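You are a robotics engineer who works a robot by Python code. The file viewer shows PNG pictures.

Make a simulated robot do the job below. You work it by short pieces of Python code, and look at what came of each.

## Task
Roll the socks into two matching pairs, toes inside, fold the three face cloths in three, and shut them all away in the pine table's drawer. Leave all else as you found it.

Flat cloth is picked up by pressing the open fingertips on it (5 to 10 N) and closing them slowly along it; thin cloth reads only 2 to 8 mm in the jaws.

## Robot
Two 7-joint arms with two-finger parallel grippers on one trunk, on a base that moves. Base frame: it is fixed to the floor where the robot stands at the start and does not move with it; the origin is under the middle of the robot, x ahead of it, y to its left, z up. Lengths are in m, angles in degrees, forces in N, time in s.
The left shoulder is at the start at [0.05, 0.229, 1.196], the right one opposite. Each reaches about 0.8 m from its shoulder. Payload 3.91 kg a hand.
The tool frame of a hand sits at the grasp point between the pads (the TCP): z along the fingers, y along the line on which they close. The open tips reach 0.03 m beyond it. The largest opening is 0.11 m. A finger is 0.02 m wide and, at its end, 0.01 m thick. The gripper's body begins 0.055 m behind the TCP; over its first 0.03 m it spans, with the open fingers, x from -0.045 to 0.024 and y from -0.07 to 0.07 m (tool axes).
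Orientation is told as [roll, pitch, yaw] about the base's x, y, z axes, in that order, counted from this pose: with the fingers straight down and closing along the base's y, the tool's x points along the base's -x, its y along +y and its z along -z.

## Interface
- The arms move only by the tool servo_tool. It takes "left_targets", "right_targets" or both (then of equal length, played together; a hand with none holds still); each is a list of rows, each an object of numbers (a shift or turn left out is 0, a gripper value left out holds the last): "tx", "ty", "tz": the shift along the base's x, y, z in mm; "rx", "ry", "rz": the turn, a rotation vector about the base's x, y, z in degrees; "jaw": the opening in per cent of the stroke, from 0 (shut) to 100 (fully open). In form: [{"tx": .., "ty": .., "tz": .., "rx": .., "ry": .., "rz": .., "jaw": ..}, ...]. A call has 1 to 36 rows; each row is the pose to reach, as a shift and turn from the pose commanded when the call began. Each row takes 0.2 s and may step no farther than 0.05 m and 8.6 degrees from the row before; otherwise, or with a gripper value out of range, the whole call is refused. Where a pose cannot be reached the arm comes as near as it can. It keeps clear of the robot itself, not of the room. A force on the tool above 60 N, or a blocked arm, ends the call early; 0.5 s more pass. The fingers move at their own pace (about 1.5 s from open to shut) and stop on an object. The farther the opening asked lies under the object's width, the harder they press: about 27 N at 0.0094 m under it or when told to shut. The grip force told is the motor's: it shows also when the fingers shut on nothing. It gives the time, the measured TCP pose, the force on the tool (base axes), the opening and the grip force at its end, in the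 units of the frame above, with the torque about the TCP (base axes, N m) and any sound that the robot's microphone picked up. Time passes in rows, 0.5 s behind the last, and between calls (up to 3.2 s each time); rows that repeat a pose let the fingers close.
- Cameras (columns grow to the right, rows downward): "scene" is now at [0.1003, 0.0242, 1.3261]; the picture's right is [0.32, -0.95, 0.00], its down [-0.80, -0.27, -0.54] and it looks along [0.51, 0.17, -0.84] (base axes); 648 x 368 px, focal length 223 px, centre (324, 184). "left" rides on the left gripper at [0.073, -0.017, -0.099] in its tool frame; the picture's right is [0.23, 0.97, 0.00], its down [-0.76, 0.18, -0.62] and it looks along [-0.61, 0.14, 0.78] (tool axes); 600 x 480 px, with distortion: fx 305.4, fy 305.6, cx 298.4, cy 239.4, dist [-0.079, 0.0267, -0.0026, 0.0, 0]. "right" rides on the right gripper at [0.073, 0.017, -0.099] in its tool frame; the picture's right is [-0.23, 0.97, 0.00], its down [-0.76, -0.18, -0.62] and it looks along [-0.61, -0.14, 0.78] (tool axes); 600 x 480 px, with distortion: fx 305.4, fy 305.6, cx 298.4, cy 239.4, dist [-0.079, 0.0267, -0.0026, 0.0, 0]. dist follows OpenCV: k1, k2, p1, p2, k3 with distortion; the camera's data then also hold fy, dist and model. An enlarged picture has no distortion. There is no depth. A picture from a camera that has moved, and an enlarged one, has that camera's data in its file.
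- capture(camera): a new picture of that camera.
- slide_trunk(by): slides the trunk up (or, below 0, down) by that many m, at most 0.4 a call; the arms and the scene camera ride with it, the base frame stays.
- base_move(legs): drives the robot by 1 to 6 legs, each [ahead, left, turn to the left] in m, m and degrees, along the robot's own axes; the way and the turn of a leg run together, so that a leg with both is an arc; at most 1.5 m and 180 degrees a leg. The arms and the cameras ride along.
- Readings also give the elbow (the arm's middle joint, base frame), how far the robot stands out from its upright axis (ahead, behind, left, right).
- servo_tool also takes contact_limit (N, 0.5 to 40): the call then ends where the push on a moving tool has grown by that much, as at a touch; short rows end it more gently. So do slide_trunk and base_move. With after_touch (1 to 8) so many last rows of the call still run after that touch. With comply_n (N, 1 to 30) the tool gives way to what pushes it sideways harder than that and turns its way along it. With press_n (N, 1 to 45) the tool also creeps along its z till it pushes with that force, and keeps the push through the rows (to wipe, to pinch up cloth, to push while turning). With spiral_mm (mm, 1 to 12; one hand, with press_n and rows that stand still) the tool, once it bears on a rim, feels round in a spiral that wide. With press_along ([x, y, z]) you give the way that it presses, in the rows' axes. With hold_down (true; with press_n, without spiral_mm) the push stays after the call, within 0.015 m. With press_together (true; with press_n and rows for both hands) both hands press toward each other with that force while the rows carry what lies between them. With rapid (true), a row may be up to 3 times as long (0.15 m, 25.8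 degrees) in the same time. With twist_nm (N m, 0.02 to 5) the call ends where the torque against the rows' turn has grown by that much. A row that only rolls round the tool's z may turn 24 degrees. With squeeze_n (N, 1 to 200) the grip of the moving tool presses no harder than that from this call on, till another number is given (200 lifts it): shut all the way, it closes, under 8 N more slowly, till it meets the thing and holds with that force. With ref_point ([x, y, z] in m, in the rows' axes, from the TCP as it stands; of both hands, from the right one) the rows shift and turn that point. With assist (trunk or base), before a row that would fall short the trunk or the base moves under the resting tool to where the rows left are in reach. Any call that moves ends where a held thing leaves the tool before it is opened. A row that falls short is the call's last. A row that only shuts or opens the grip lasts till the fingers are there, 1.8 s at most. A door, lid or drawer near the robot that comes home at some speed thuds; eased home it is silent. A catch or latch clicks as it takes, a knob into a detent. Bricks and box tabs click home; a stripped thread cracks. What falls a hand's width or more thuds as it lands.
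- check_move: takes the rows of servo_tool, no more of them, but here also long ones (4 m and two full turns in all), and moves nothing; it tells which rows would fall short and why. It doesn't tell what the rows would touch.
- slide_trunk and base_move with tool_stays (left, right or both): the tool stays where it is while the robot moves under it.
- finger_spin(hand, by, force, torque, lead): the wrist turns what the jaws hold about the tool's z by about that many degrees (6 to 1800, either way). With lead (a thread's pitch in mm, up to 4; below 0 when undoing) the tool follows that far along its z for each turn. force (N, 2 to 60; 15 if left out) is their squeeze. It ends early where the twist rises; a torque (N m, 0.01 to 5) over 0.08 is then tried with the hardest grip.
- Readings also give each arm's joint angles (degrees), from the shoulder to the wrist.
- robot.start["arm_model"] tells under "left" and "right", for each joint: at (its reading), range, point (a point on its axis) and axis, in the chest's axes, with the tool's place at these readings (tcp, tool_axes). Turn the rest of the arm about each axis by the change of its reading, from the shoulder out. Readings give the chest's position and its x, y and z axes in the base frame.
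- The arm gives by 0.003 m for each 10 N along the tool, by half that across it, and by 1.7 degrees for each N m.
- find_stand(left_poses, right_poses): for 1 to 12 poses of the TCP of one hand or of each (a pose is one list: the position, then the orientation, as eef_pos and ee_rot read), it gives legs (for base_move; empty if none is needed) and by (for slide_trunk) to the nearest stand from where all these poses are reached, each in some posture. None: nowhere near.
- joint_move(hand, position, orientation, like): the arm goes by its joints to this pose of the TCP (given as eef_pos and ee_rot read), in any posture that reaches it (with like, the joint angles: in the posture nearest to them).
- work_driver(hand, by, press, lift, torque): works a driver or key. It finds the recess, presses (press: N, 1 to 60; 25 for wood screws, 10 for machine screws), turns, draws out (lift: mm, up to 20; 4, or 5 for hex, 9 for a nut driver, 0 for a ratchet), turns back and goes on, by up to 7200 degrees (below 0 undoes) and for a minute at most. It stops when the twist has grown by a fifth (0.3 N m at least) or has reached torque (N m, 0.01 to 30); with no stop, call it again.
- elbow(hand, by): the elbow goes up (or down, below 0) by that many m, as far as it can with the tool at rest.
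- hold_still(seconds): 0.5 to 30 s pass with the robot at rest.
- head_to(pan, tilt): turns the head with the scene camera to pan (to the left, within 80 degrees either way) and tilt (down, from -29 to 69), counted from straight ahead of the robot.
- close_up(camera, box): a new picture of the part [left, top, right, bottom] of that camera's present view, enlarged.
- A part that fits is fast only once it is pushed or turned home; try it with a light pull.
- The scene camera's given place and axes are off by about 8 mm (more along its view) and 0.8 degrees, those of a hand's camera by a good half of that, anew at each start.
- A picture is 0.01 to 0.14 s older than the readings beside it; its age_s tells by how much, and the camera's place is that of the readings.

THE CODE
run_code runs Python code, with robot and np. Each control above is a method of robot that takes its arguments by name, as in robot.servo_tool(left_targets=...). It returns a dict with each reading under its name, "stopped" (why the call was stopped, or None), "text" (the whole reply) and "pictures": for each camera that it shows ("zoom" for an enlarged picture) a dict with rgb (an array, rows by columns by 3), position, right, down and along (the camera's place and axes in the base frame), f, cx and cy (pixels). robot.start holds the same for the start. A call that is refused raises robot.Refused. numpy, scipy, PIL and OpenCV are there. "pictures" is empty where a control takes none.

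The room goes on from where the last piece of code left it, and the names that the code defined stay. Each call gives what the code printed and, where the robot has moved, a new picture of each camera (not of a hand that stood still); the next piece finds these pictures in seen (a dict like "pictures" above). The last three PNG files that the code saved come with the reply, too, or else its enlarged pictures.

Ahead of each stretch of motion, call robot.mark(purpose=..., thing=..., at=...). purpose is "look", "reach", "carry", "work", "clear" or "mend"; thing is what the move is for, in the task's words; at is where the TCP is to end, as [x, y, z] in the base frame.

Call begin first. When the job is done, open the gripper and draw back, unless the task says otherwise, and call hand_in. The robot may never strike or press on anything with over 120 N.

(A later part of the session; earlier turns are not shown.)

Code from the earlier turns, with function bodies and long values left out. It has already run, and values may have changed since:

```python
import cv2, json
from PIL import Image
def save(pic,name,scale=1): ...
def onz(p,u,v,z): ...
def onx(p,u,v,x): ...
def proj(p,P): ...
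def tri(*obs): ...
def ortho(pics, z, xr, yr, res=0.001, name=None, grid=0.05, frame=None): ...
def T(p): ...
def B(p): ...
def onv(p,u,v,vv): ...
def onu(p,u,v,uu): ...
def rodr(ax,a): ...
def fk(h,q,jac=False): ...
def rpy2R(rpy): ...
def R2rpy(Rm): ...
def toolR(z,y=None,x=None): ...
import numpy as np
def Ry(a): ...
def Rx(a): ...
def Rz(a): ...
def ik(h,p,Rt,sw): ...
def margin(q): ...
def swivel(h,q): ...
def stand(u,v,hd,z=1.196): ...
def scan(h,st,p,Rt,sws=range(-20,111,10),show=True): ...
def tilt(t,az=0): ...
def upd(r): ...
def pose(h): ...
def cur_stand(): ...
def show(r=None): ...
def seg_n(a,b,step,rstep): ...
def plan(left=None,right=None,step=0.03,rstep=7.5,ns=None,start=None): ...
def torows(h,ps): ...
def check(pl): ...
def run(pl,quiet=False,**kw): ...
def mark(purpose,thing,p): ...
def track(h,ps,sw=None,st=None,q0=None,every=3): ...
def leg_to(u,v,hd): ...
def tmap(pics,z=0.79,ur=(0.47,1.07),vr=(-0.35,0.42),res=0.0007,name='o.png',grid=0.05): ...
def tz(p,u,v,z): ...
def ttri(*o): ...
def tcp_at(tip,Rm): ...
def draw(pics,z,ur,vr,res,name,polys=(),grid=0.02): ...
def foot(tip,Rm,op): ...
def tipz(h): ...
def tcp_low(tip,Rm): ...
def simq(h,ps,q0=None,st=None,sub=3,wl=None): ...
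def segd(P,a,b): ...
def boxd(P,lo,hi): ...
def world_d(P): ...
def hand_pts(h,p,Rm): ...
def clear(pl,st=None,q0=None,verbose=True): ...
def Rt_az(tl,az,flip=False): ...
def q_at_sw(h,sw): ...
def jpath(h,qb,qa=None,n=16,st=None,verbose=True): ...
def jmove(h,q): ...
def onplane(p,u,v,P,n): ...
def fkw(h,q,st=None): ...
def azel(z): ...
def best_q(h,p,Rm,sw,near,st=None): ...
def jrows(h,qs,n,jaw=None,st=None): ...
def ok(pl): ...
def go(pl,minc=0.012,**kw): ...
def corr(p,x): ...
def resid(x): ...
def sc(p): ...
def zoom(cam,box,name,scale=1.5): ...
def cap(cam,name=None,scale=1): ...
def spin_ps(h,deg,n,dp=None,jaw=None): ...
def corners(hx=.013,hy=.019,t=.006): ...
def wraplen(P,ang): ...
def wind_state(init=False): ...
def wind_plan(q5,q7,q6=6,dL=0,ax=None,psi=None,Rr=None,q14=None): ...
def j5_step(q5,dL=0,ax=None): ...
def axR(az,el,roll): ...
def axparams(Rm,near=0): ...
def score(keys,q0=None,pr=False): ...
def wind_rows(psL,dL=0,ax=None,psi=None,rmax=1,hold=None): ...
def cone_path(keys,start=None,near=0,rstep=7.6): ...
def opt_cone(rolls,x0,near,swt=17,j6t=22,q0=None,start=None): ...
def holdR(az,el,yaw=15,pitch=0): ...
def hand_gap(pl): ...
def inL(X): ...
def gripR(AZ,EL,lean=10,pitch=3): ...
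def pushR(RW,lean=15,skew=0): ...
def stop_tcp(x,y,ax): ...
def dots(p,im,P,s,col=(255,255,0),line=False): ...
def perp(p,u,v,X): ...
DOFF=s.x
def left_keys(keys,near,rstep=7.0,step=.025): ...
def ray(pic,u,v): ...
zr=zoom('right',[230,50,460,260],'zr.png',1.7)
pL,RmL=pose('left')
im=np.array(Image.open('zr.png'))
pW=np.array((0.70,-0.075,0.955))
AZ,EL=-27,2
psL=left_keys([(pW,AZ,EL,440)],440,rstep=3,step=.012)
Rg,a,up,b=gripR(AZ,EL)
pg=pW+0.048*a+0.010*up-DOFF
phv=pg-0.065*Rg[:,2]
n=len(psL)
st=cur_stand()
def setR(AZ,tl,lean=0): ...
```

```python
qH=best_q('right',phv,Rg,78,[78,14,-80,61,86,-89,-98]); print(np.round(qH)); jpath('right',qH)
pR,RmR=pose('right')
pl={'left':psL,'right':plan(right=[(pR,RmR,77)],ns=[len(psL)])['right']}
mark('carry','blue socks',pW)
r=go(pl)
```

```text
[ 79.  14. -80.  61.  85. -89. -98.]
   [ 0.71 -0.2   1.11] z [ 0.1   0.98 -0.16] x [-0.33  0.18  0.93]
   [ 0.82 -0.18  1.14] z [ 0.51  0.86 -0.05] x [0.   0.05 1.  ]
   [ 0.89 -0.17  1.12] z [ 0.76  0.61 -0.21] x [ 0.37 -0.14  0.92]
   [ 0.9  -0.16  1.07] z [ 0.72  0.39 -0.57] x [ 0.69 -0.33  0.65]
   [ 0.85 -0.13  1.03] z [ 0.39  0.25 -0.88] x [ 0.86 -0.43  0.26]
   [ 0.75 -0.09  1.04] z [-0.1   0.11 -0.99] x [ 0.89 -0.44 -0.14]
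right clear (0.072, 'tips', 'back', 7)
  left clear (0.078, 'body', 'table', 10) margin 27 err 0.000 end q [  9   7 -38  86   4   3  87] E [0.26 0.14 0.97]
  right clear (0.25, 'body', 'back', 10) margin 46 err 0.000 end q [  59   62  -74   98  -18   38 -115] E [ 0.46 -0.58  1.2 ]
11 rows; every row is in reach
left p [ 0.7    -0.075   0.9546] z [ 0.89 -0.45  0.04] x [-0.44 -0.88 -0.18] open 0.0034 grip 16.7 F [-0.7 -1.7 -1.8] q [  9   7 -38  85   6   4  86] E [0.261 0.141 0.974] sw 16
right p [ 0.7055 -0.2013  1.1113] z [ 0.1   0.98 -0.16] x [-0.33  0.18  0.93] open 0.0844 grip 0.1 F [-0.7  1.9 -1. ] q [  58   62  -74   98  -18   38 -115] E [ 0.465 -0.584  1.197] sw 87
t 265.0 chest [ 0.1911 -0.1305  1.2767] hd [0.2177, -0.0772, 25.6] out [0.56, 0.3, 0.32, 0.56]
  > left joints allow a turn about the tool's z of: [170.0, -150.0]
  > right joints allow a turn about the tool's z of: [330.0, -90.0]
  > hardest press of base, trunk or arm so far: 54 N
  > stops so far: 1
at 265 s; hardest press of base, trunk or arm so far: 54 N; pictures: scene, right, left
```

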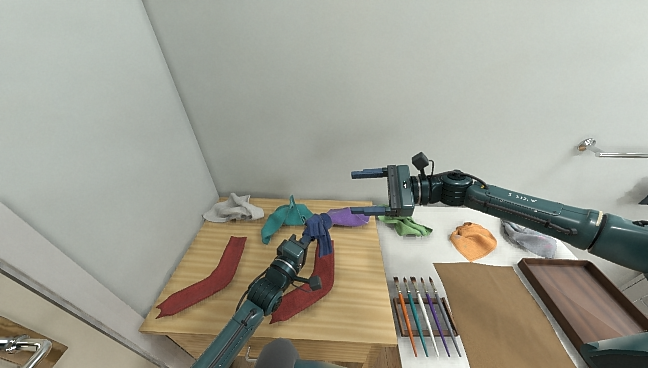

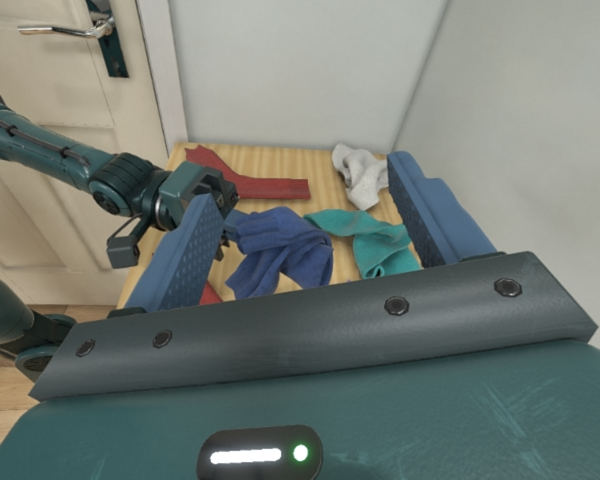

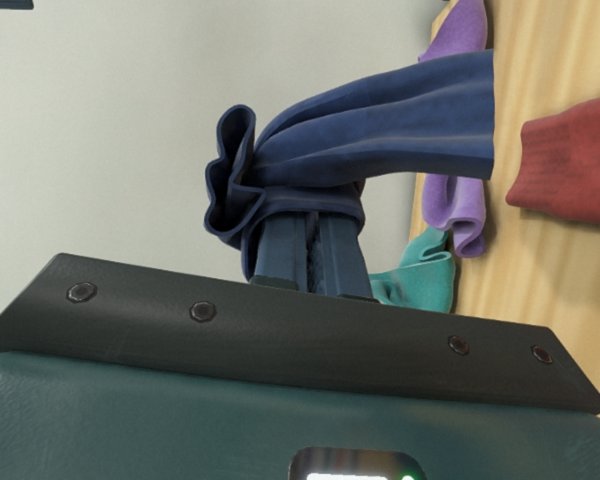

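```python
phv=pg-0.078*Rg[:,2]; qH=best_q('right',phv,Rg,80,qH); print(np.round(qH))
mark('reach','blue socks',pg)
r=jmove('right',qH)
zr=zoom('right',[150,60,450,330],'zr.png',1.5); za=zoom('scene',[280,170,380,270],'za.png',1.5)
```

```text
[ 81.  15. -81.  61.  88. -90. -98.]
left p [ 0.7    -0.075   0.9551] z [ 0.89 -0.45  0.04] x [-0.44 -0.88 -0.18] open 0.0034 grip 16.4 F [-0.5 -1.7 -1.8] q [ 10   7 -38  85   6   4  86] E [0.261 0.141 0.975] sw 16
right p [ 0.7541 -0.0954  1.0492] z [-0.1   0.11 -0.99] x [ 0.89 -0.44 -0.14] open 0.0844 grip 0.0 F [-0.2  0.2 -0.5] q [ 81  15 -81  61  87 -90 -98] E [ 0.587 -0.353  1.232] sw 80
t 269.0 chest [ 0.1911 -0.1306  1.2768] hd [0.2177, -0.0772, 25.6] out [0.64, 0.3, 0.32, 0.36]
  > hardest press of base, trunk or arm so far: 54 N
  > stops so far: 1
at 269 s; hardest press of base, trunk or arm so far: 54 N; pictures: scene, right, zr.png, za.png
```

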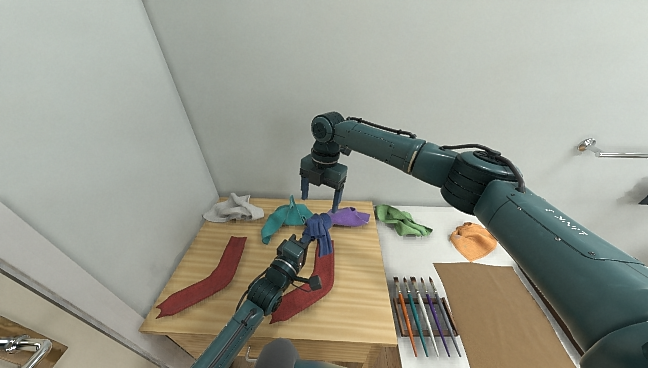

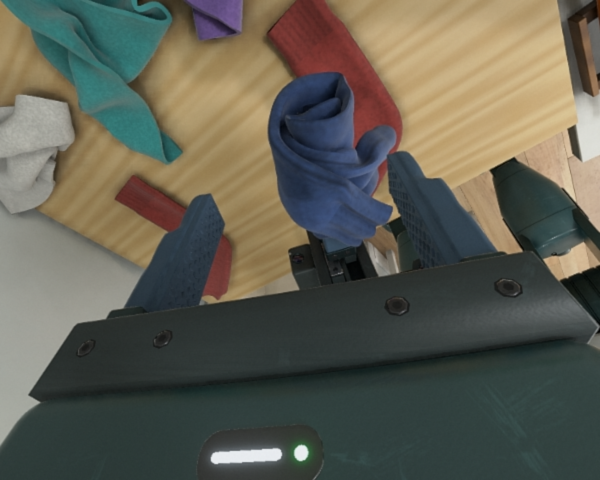

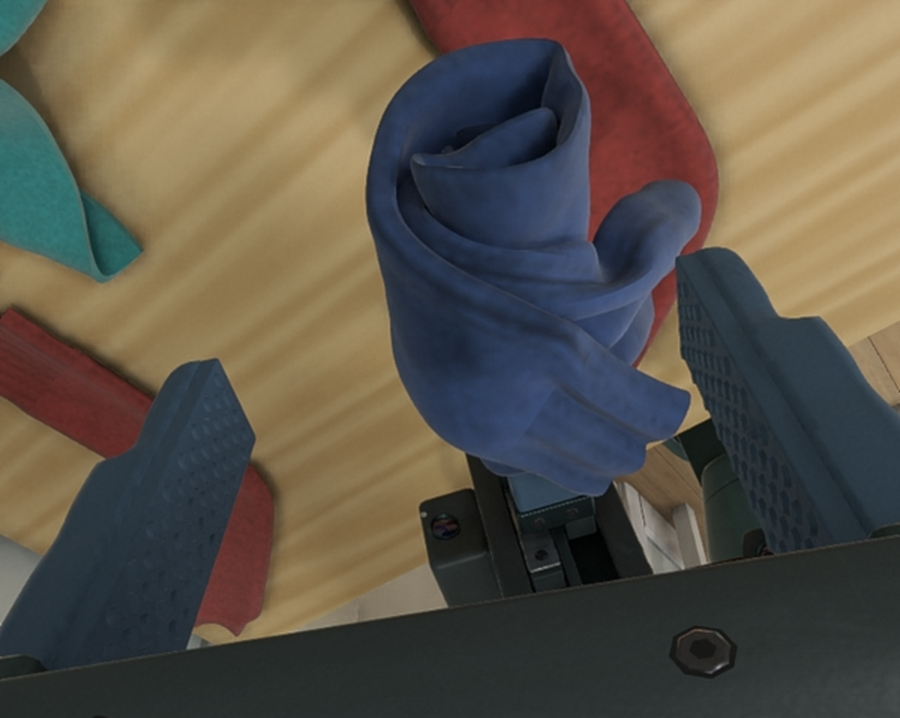

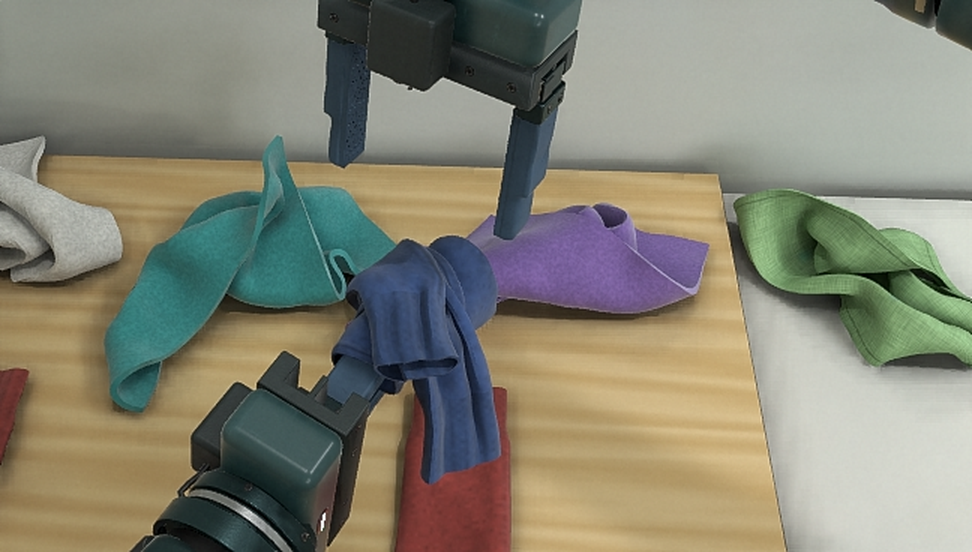

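```python
pL,RmL=pose('left')
def box(im,pic,sc_,p,Rm,lo,hi,col):
    C=np.array([[x,y,z] for x in (lo[0],hi[0]) for y in (lo[1],hi[1]) for z in (lo[2],hi[2])]); uv=np.array([proj(pic,B(p+Rm@c))[0] for c in C])*sc_
    for i in range(8):
        for j in range(i):
            if bin(i^j).count('1')==1: cv2.line(im,tuple(uv[i].round().astype(int)),tuple(uv[j].round().astype(int)),col,1,cv2.LINE_AA)
im=np.array(Image.open('zr.png'))
o=pL-DOFF
box(im,zr,1.5,o,RmL,(-.01,-.012,.01),(.01,.012,.03),(255,255,0)); box(im,zr,1.5,o,RmL,(-.01,-.02,-.039),(.01,.02,.01),(255,255,0))
box(im,zr,1.5,o,RmL,(-.017,-.07,-.056),(.017,.07,-.054),(255,128,0))
box(im,zr,1.5,pg,Rg,(-.01,-.052,0),(.01,-.042,.03),(255,0,255)); box(im,zr,1.5,pg,Rg,(-.01,.042,0),(.01,.052,.03),(255,0,255))
box(im,zr,1.5,pg,Rg,(-.01,-.0,-.01),(.01,.0,.03),(0,255,255))
Image.fromarray(im).save('zr2.png')
```

```text
at 269 s; hardest press of base, trunk or arm so far: 54 N; pictures: zr2.png
```

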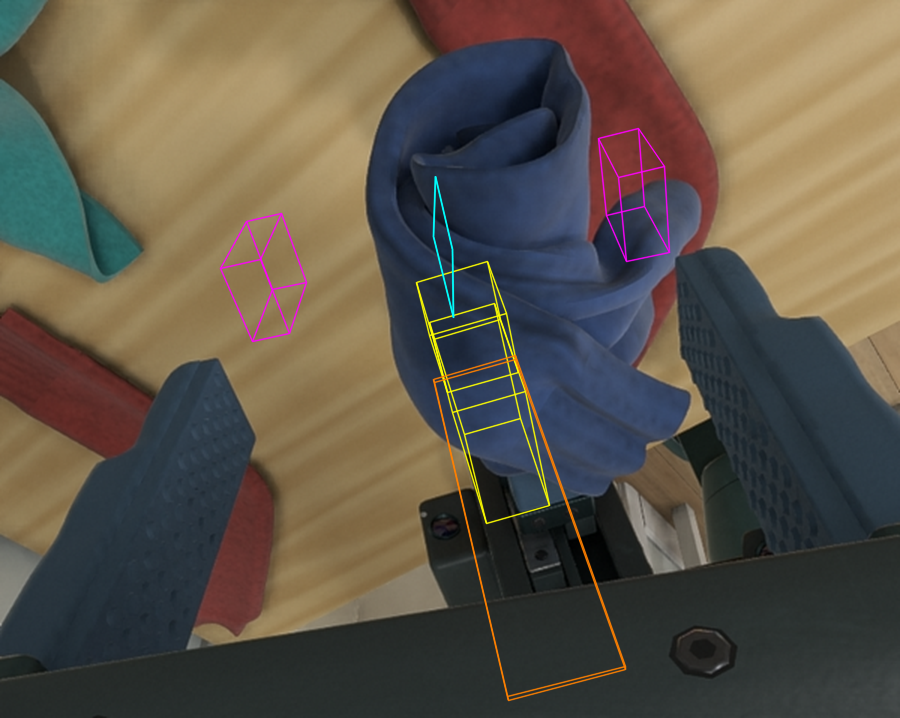

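```python
pg2=pg-0.0065*b-0.001*a-0.003*up
pl=plan(right=[(pg2-0.03*Rg[:,2],Rg,75),(pg2,Rg,72),(pg2,Rg,0),(pg2,Rg,0)],ns=[3,3,6,3])
r=go(pl,squeeze_n=10)
zr=zoom('right',[150,20,450,330],'zr.png',1.5); za=zoom('scene',[280,185,370,270],'za.png',1.5)
```

```text
right clear (0.182, 'cam', 'back', 0) margin 27 err 0.000 end q [ 74  14 -84  60  84 -82 -98] E [ 0.58 -0.35  1.19]
15 rows; every row is in reach
left p [ 0.6995 -0.0749  0.9552] z [ 0.89 -0.45  0.04] x [-0.44 -0.88 -0.18] open 0.0034 grip 16.5 F [-2.9 -0.2 -1.5] q [  9   7 -38  86   6   4  86] E [0.26  0.142 0.974] sw 16
right p [ 0.7434 -0.0928  0.9695] z [-0.1   0.1  -0.99] x [ 0.89 -0.44 -0.14] open 0.0115 grip 9.3 F [ 2.1 -1.5 -0.7] q [ 73  13 -82  59  82 -83 -99] E [ 0.579 -0.348  1.191] sw 79
t 276.8 chest [ 0.1911 -0.1305  1.2768] hd [0.2177, -0.0772, 25.6] out [0.63, 0.3, 0.32, 0.35]
  > left_mean force: [-0.98, -1.12, -1.76]
  > right_mean force: [0.65, -0.26, -0.4]
  > right joints allow a turn about the tool's z of: [270.0, -70.0]
  > hardest press of base, trunk or arm so far: 54 N
  > stops so far: 1
at 277 s; hardest press of base, trunk or arm so far: 54 N; pictures: scene, right, zr.png, za.png
```

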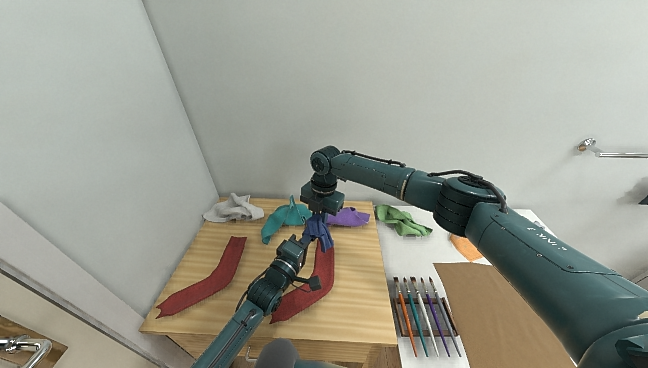

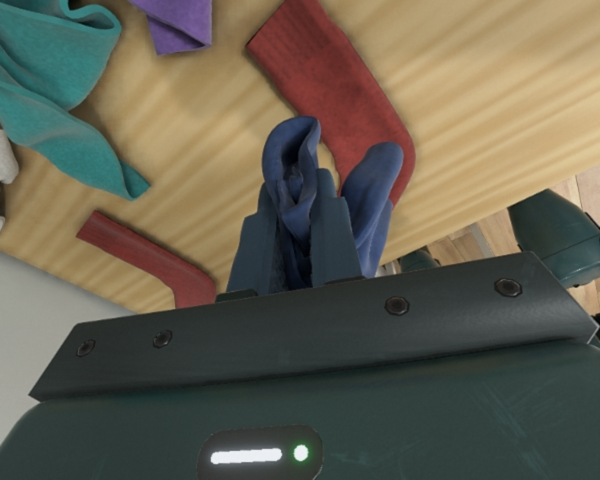

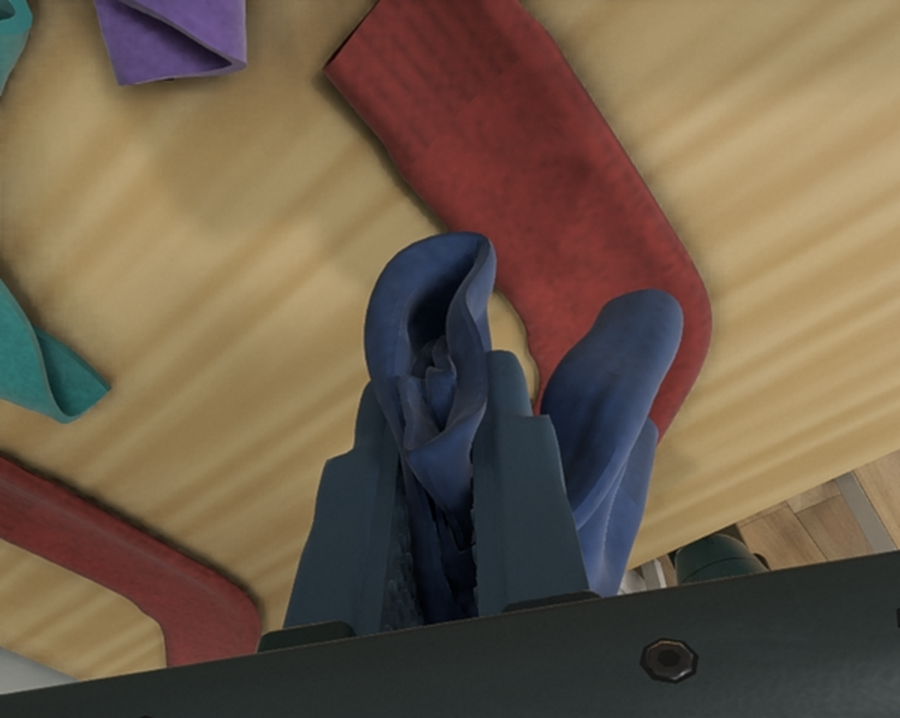

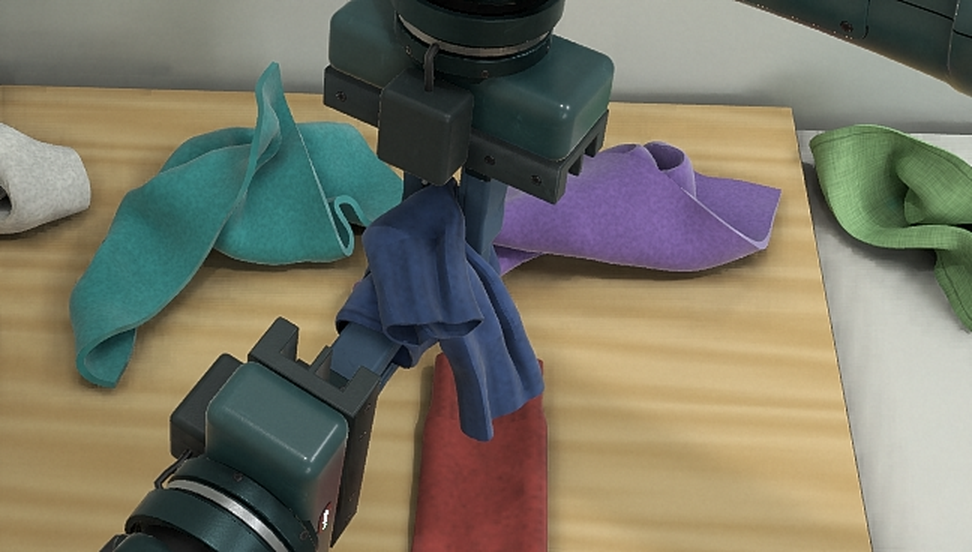

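```python
pL,RmL=pose('left')
pl=plan(left=[(pL,RmL,7),(pL,RmL,7),(pL-0.030*a,axR(AZ,EL,422),7),(pL-0.030*a,axR(AZ,EL,422),7)],ns=[1,3,8,2])
mark('clear','blue socks',pL-0.08*a)
r=go(pl)
za=zoom('scene',[270,185,370,280],'za.png',1.5); zl=zoom('left',[150,20,500,320],'zl.png',1.5)
```

```text
left clear (0.077, 'body', 'table', 10) margin 30 err 0.000 end q [  5  10 -37  91  -3   3  76] E [0.23 0.15 0.97]
14 rows; every row is in reach
left p [ 0.6742 -0.0619  0.9541] z [ 0.89 -0.46  0.03] x [-0.39 -0.79 -0.46] open 0.007 grip 0.0 F [ 0.1 -1.8 -1.6] q [  5  11 -37  91  -2   3  76] E [0.236 0.156 0.973] sw 17
right p [ 0.743  -0.0923  0.9696] z [-0.1   0.11 -0.99] x [ 0.89 -0.44 -0.14] open 0.01 grip 10.5 F [-0.8  0.4 -0.5] q [ 73  14 -82  59  82 -83 -99] E [ 0.578 -0.348  1.19 ] sw 79
t 280.0 chest [ 0.1911 -0.1306  1.2768] hd [0.2177, -0.0772, 25.6] out [0.63, 0.3, 0.34, 0.35]
  > left_mean force: [0.6, -1.75, -1.7]
  > right_mean force: [-0.71, 0.19, -0.45]
  > left joints allow a turn about the tool's z of: [170.0, -170.0]
  > hardest press of base, trunk or arm so far: 54 N
  > stops so far: 1
at 280 s; hardest press of base, trunk or arm so far: 54 N; pictures: scene, left, za.png, zl.png
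```

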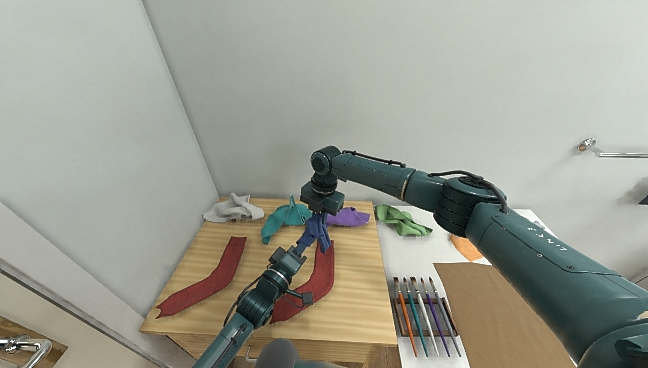

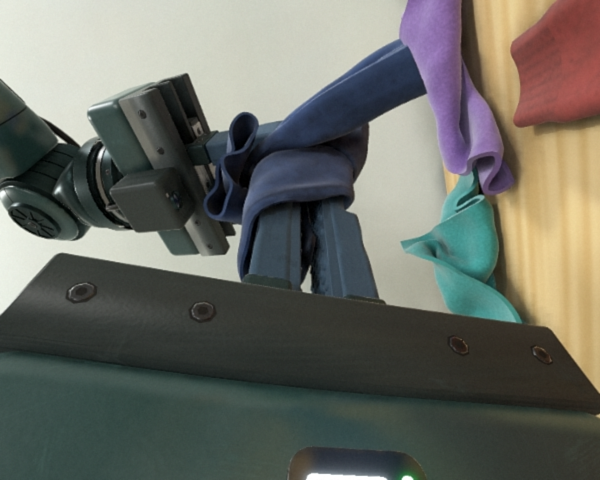

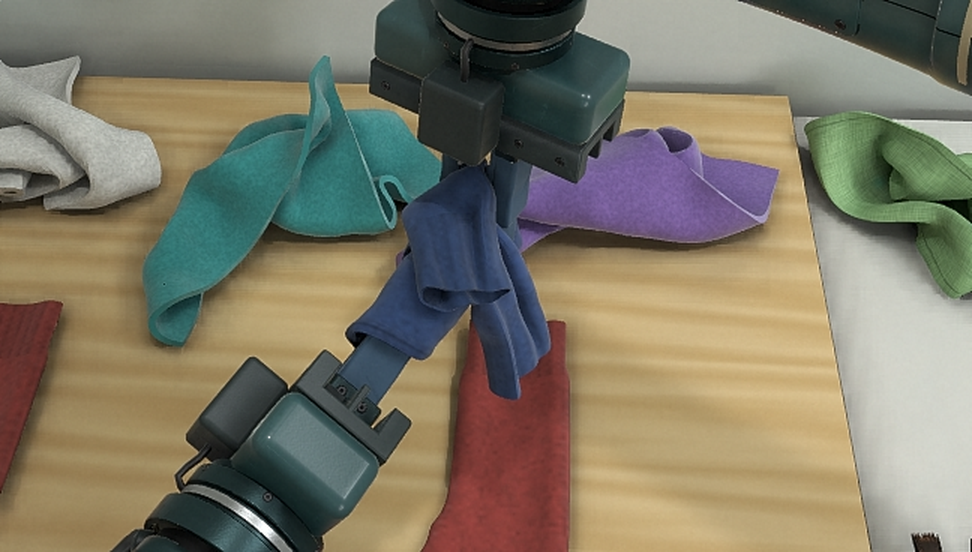

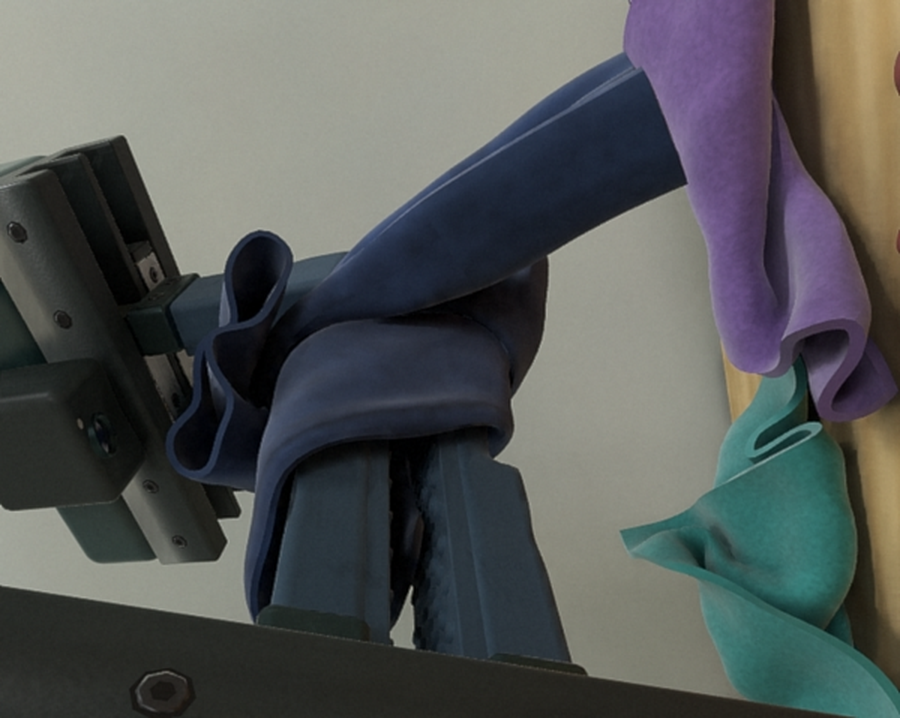

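```python
pL1,RL1=pose('left'); pR,RmR=pose('right')
mark('mend','blue socks',pL1+0.035*a)
run(plan(left=[(pL1,RL1,0),(pL1+0.008*a,RL1,0)],ns=[3,2]),quiet=True,squeeze_n=10)
pl=plan(left=[(pL1+0.012*a,RL1,0),(pL1+0.035*a,axR(AZ,EL,432),0),(pL1+0.035*a,axR(AZ,EL,432),0)],right=[(pg2,Rg,27),(pg2,Rg,30),(pg2,Rg,30)],ns=[2,5,1])
r=run(pl)
za=zoom('scene',[280,185,370,270],'za.png',1.5); zl=zoom('left',[150,20,500,320],'zl.png',1.5); zr=zoom('right',[150,20,450,330],'zr.png',1.5)
```

```text
left p [ 0.7047 -0.0775  0.9557] z [ 0.89 -0.45  0.03] x [-0.42 -0.85 -0.31] open 0.0027 grip 11.6 F [-2.  -0.6 -1.7] q [ 10   6 -38  84   3   3  81] E [0.265 0.138 0.975] sw 16
right p [ 0.7432 -0.0928  0.9685] z [-0.09  0.11 -0.99] x [ 0.89 -0.45 -0.13] open 0.0331 grip 0.1 F [ 1.1 -0.9 -0.6] q [ 73  14 -82  60  82 -82 -98] E [ 0.578 -0.35   1.19 ] sw 79
t 283.6 chest [ 0.1911 -0.1306  1.2768] hd [0.2177, -0.0772, 25.6] out [0.63, 0.3, 0.32, 0.35]
  > left joints allow a turn about the tool's z of: [150.0, -160.0]
  > right joints allow a turn about the tool's z of: [270.0, -70.0]
  > hardest press of base, trunk or arm so far: 54 N
  > stops so far: 1
at 285 s; hardest press of base, trunk or arm so far: 54 N; pictures: scene, right, left, za.png, zl.png, zr.png
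```

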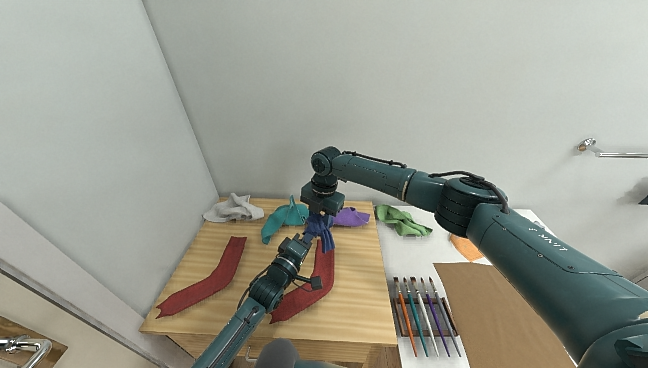

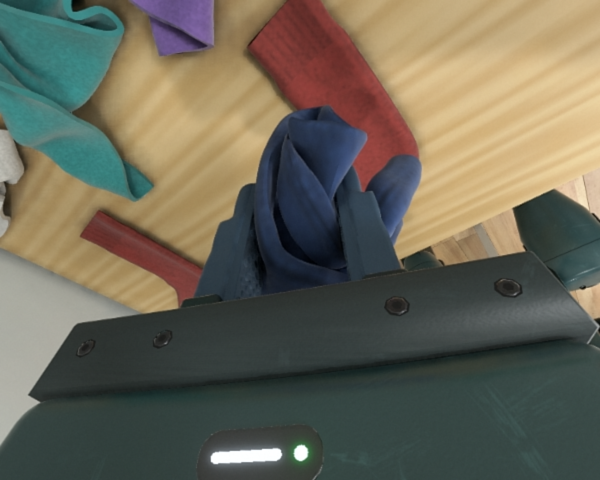

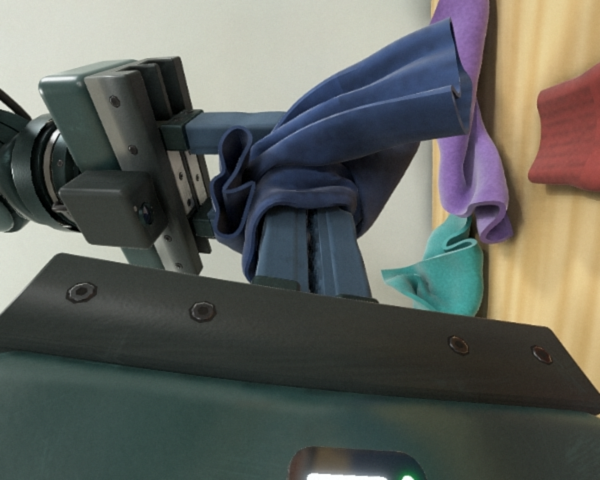

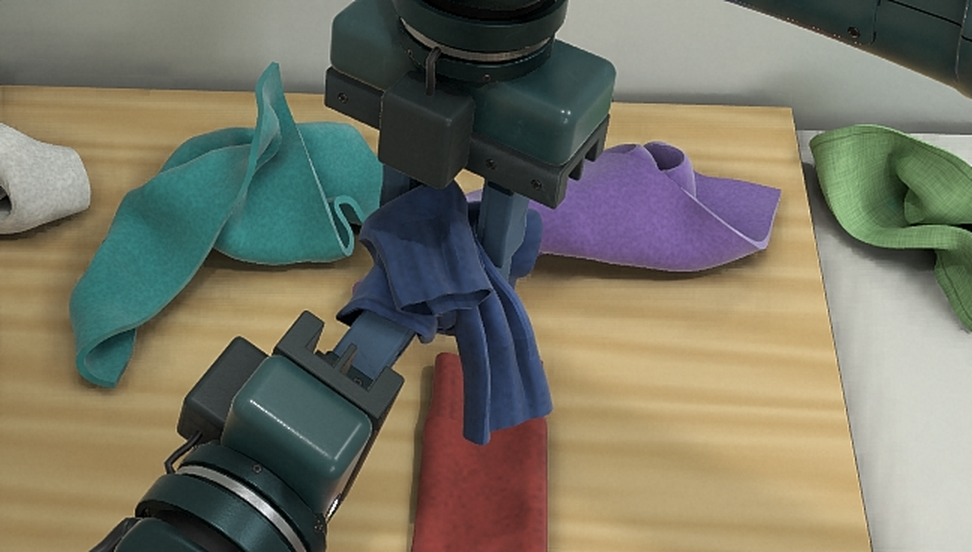

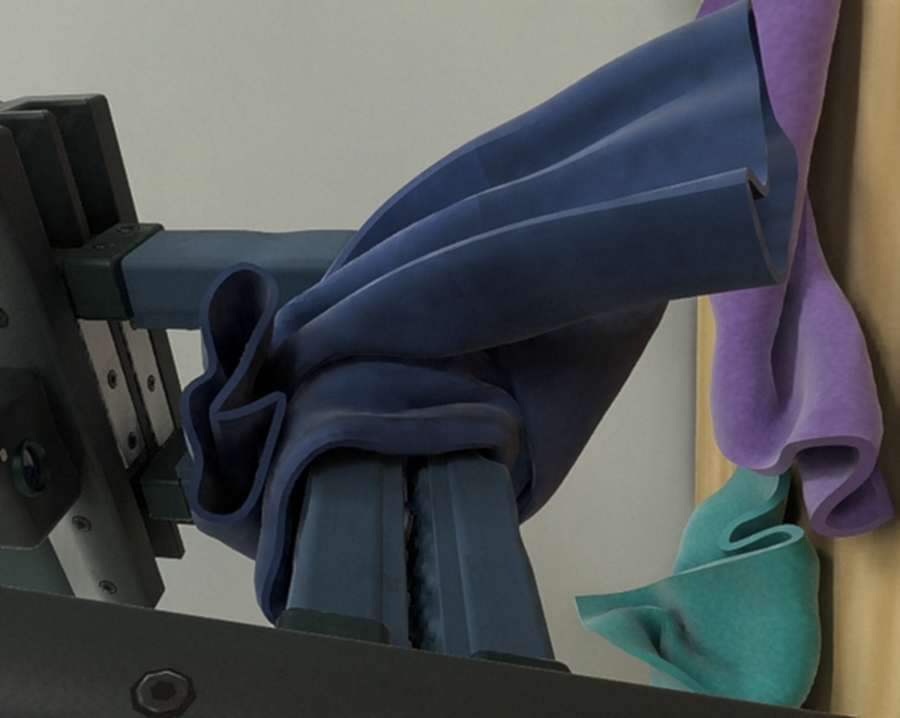

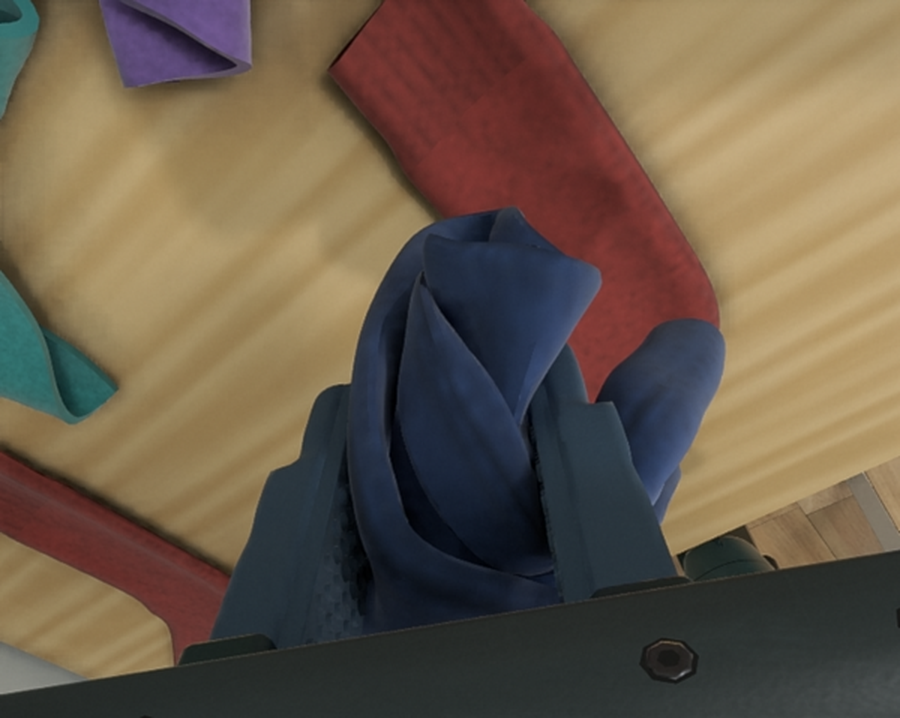

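```python
pL1,RL1=pose('left')
r=run(plan(left=[(pL1,RL1,0),(pL1-0.002*a,RL1,0)],right=[(pg2,Rg,0),(pg2,Rg,0)],ns=[4,3]),squeeze_n=12)
zr=zoom('right',[150,20,450,330],'zr.png',1.5)
```

```text
left p [ 0.7024 -0.0763  0.956 ] z [ 0.89 -0.45  0.04] x [-0.42 -0.85 -0.31] open 0.0027 grip 10.9 F [-5.5  0.2 -0.3] q [ 10   7 -38  85   3   3  81] E [0.264 0.14  0.975] sw 16
right p [ 0.7439 -0.0931  0.9691] z [-0.1   0.11 -0.99] x [ 0.88 -0.45 -0.14] open 0.0206 grip 4.5 F [ 3.9 -1.5 -0.6] q [ 73  14 -82  59  82 -83 -98] E [ 0.578 -0.348  1.19 ] sw 79
t 288.9 chest [ 0.1912 -0.1306  1.2768] hd [0.2177, -0.0772, 25.6] out [0.63, 0.3, 0.32, 0.35]
  > left joints allow a turn about the tool's z of: [150.0, -160.0]
  > right joints allow a turn about the tool's z of: [270.0, -70.0]
  > hardest press of base, trunk or arm so far: 54 N
  > stops so far: 1
at 289 s; hardest press of base, trunk or arm so far: 54 N; pictures: scene, right, left, zr.png
```

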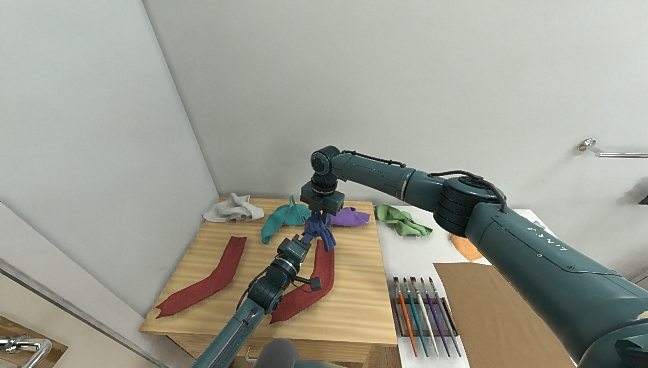

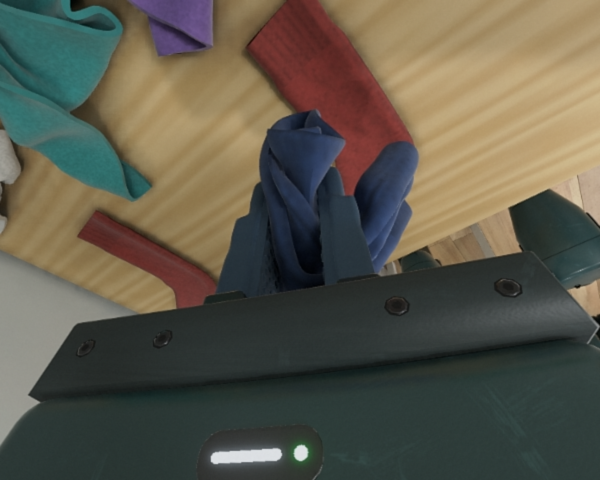

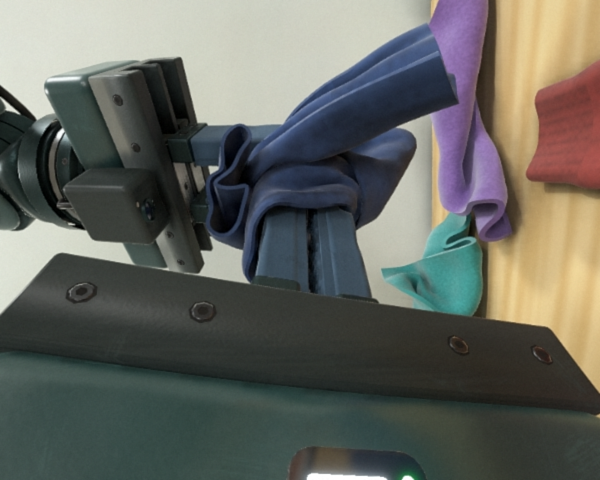

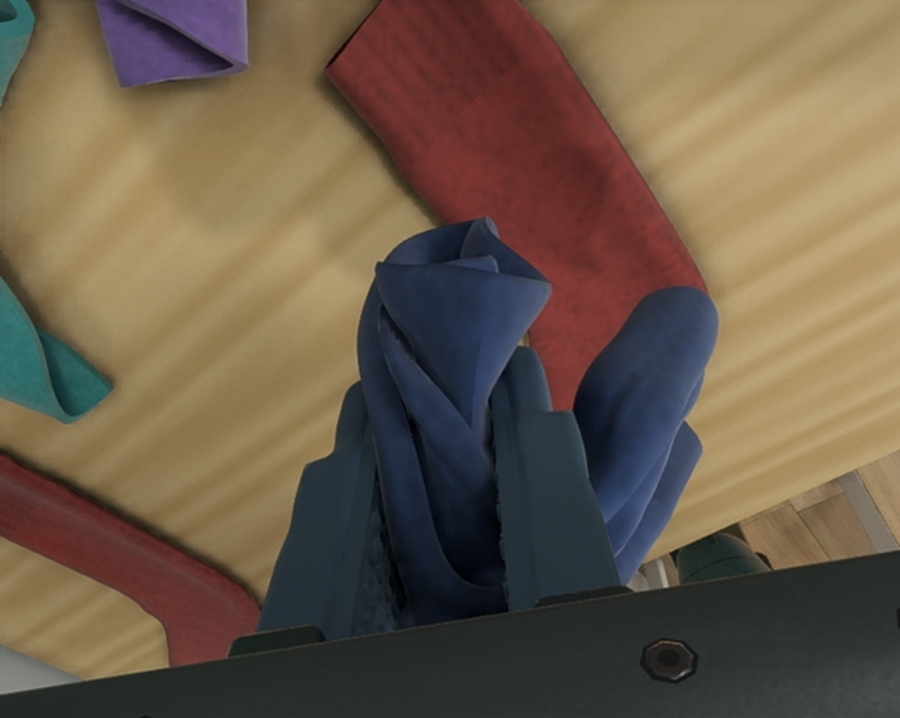

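```python
pL1,RL1=pose('left')
pl=plan(left=[(pL1-0.002*a,RL1,9),(pL1-0.004*a,RL1,9),(pL1-0.004*a,RL1,9),(pL1-0.008*a,axR(AZ,EL,385),9),(pL1-0.022*a,axR(AZ,EL,335),9),(pL1-0.022*a,axR(AZ,EL,335),9)],right=[(pg2,Rg,0)]*6,ns=[2,2,4,0,0,2])
mark('clear','blue socks',pL1-0.08*a)
r=go(pl)
za=zoom('scene',[270,185,370,280],'za.png',1.5); zl=zoom('left',[150,20,500,320],'zl.png',1.5)
```

```text
left clear (0.047, 'cam', 'table', 19) margin 30 err 0.001 end q [  5   7 -34  90 -45   4  29] E [0.24 0.14 0.97]
  right clear (0.19, 'cam', 'back', 0) margin 32 err 0.000 end q [ 73  14 -82  60  82 -83 -98] E [ 0.58 -0.35  1.19]
24 rows; every row is in reach
left p [ 0.6835 -0.0672  0.9548] z [ 0.89 -0.46  0.04] x [ 0.23  0.36 -0.91] open 0.0103 grip 0.0 F [-0.6 -1.8 -1.6] q [  5   6 -34  89 -43   5  27] E [0.238 0.135 0.97 ] sw 12
right p [ 0.7412 -0.0911  0.9696] z [-0.11  0.11 -0.99] x [ 0.89 -0.44 -0.14] open 0.0095 grip 10.4 F [-0.1  0.5 -0.7] q [ 74  14 -83  60  84 -82 -98] E [ 0.58  -0.348  1.192] sw 80
t 294.3 chest [ 0.1911 -0.1307  1.2765] hd [0.2177, -0.0772, 25.6] out [0.63, 0.3, 0.32, 0.35]
  > left_mean force: [-0.05, -1.93, -1.34]
  > right_mean force: [-0.05, 0.54, -0.75]
  > left joints allow a turn about the tool's z of: [70.0, -250.0]
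  > right joints allow a turn about the tool's z of: [270.0, -70.0]
  > hardest press of base, trunk or arm so far: 54 N
  > stops so far: 1
at 295 s; hardest press of base, trunk or arm so far: 54 N; pictures: scene, right, left, za.png, zl.png
```

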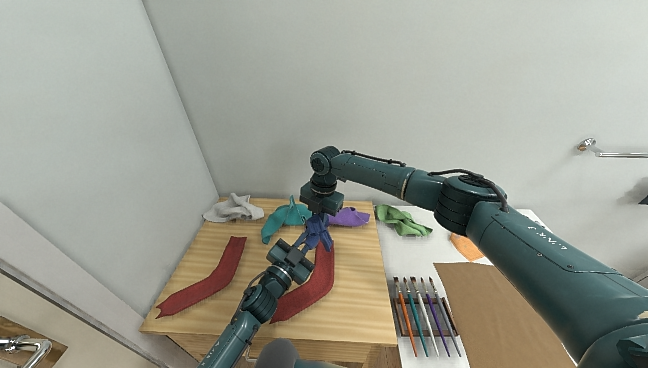

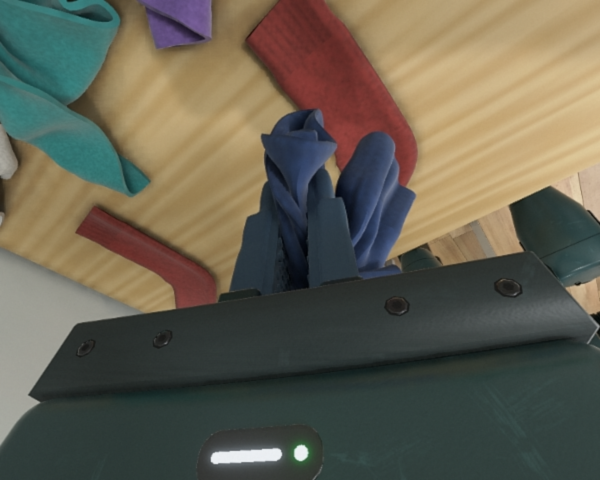

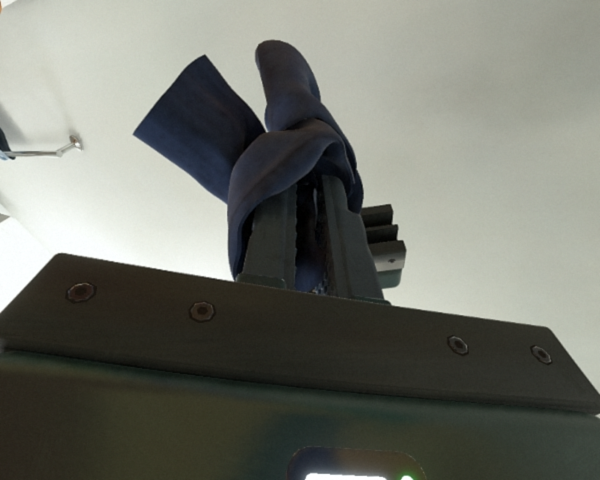

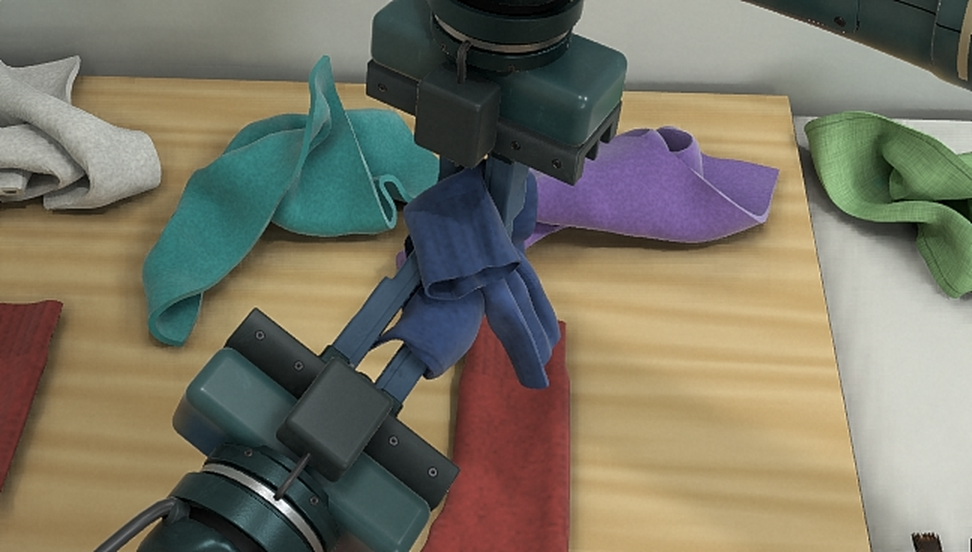

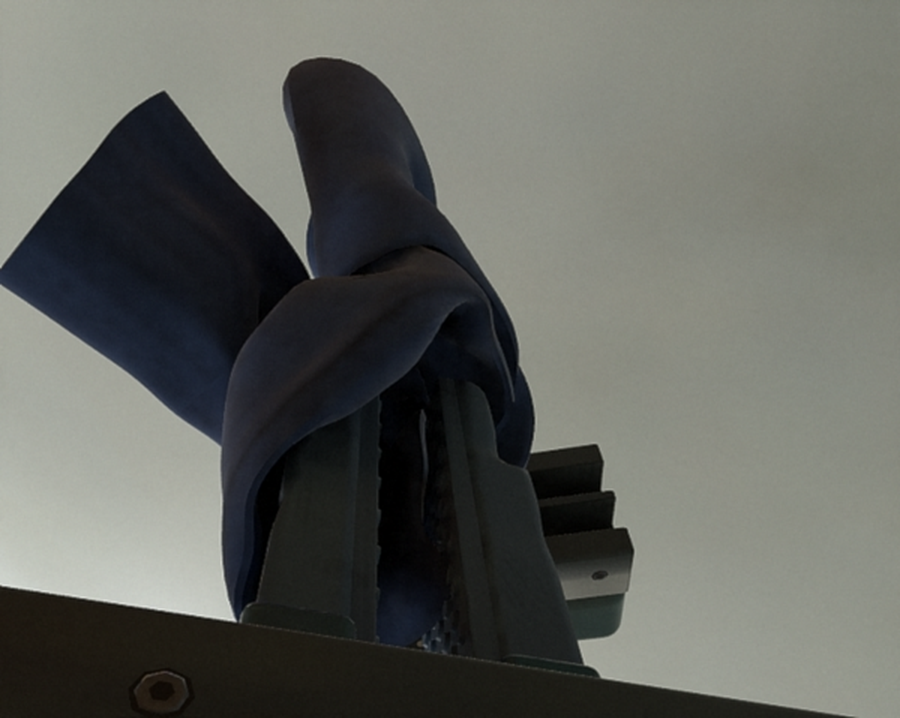

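```python
pL1,RL1=pose('left')
pl=plan(left=[(pL1-0.015*a+0.004*RL1[:,1],axR(AZ,EL,312),16),(pL1-0.045*a+[0,0,-0.002],axR(AZ,EL,275),16),(pL1-0.075*a,axR(AZ,EL,255),16)],step=.006)
r=go(pl)
za=zoom('scene',[270,185,370,280],'za.png',1.5); zl=zoom('left',[150,20,500,320],'zl.png',1.5)
```

```text
left clear (0.05, 'cam', 'table', 0) margin 29 err 0.001 end q [-11   6 -23 102 -77  14 -27] E [0.16 0.12 0.97]
15 rows; every row is in reach
left p [ 0.617  -0.0331  0.9516] z [ 0.89 -0.45  0.04] x [0.43 0.86 0.26] open 0.0183 grip 0.0 F [-0.3 -2.  -1.7] q [-11   5 -21 101 -78  15 -26] E [0.155 0.114 0.97 ] sw 0
right p [ 0.7412 -0.0912  0.9696] z [-0.11  0.11 -0.99] x [ 0.89 -0.44 -0.14] open 0.0095 grip 10.2 F [-0.3  0.3 -0.5] q [ 74  14 -83  60  84 -82 -98] E [ 0.58  -0.348  1.193] sw 80
t 298.1 chest [ 0.191  -0.1308  1.2768] hd [0.2177, -0.0772, 25.6] out [0.63, 0.3, 0.31, 0.35]
  > left joints allow a turn about the tool's z of: [20.0, -330.0]
  > hardest press of base, trunk or arm so far: 54 N
  > stops so far: 1
at 299 s; hardest press of base, trunk or arm so far: 54 N; pictures: scene, left, za.png, zl.png
```

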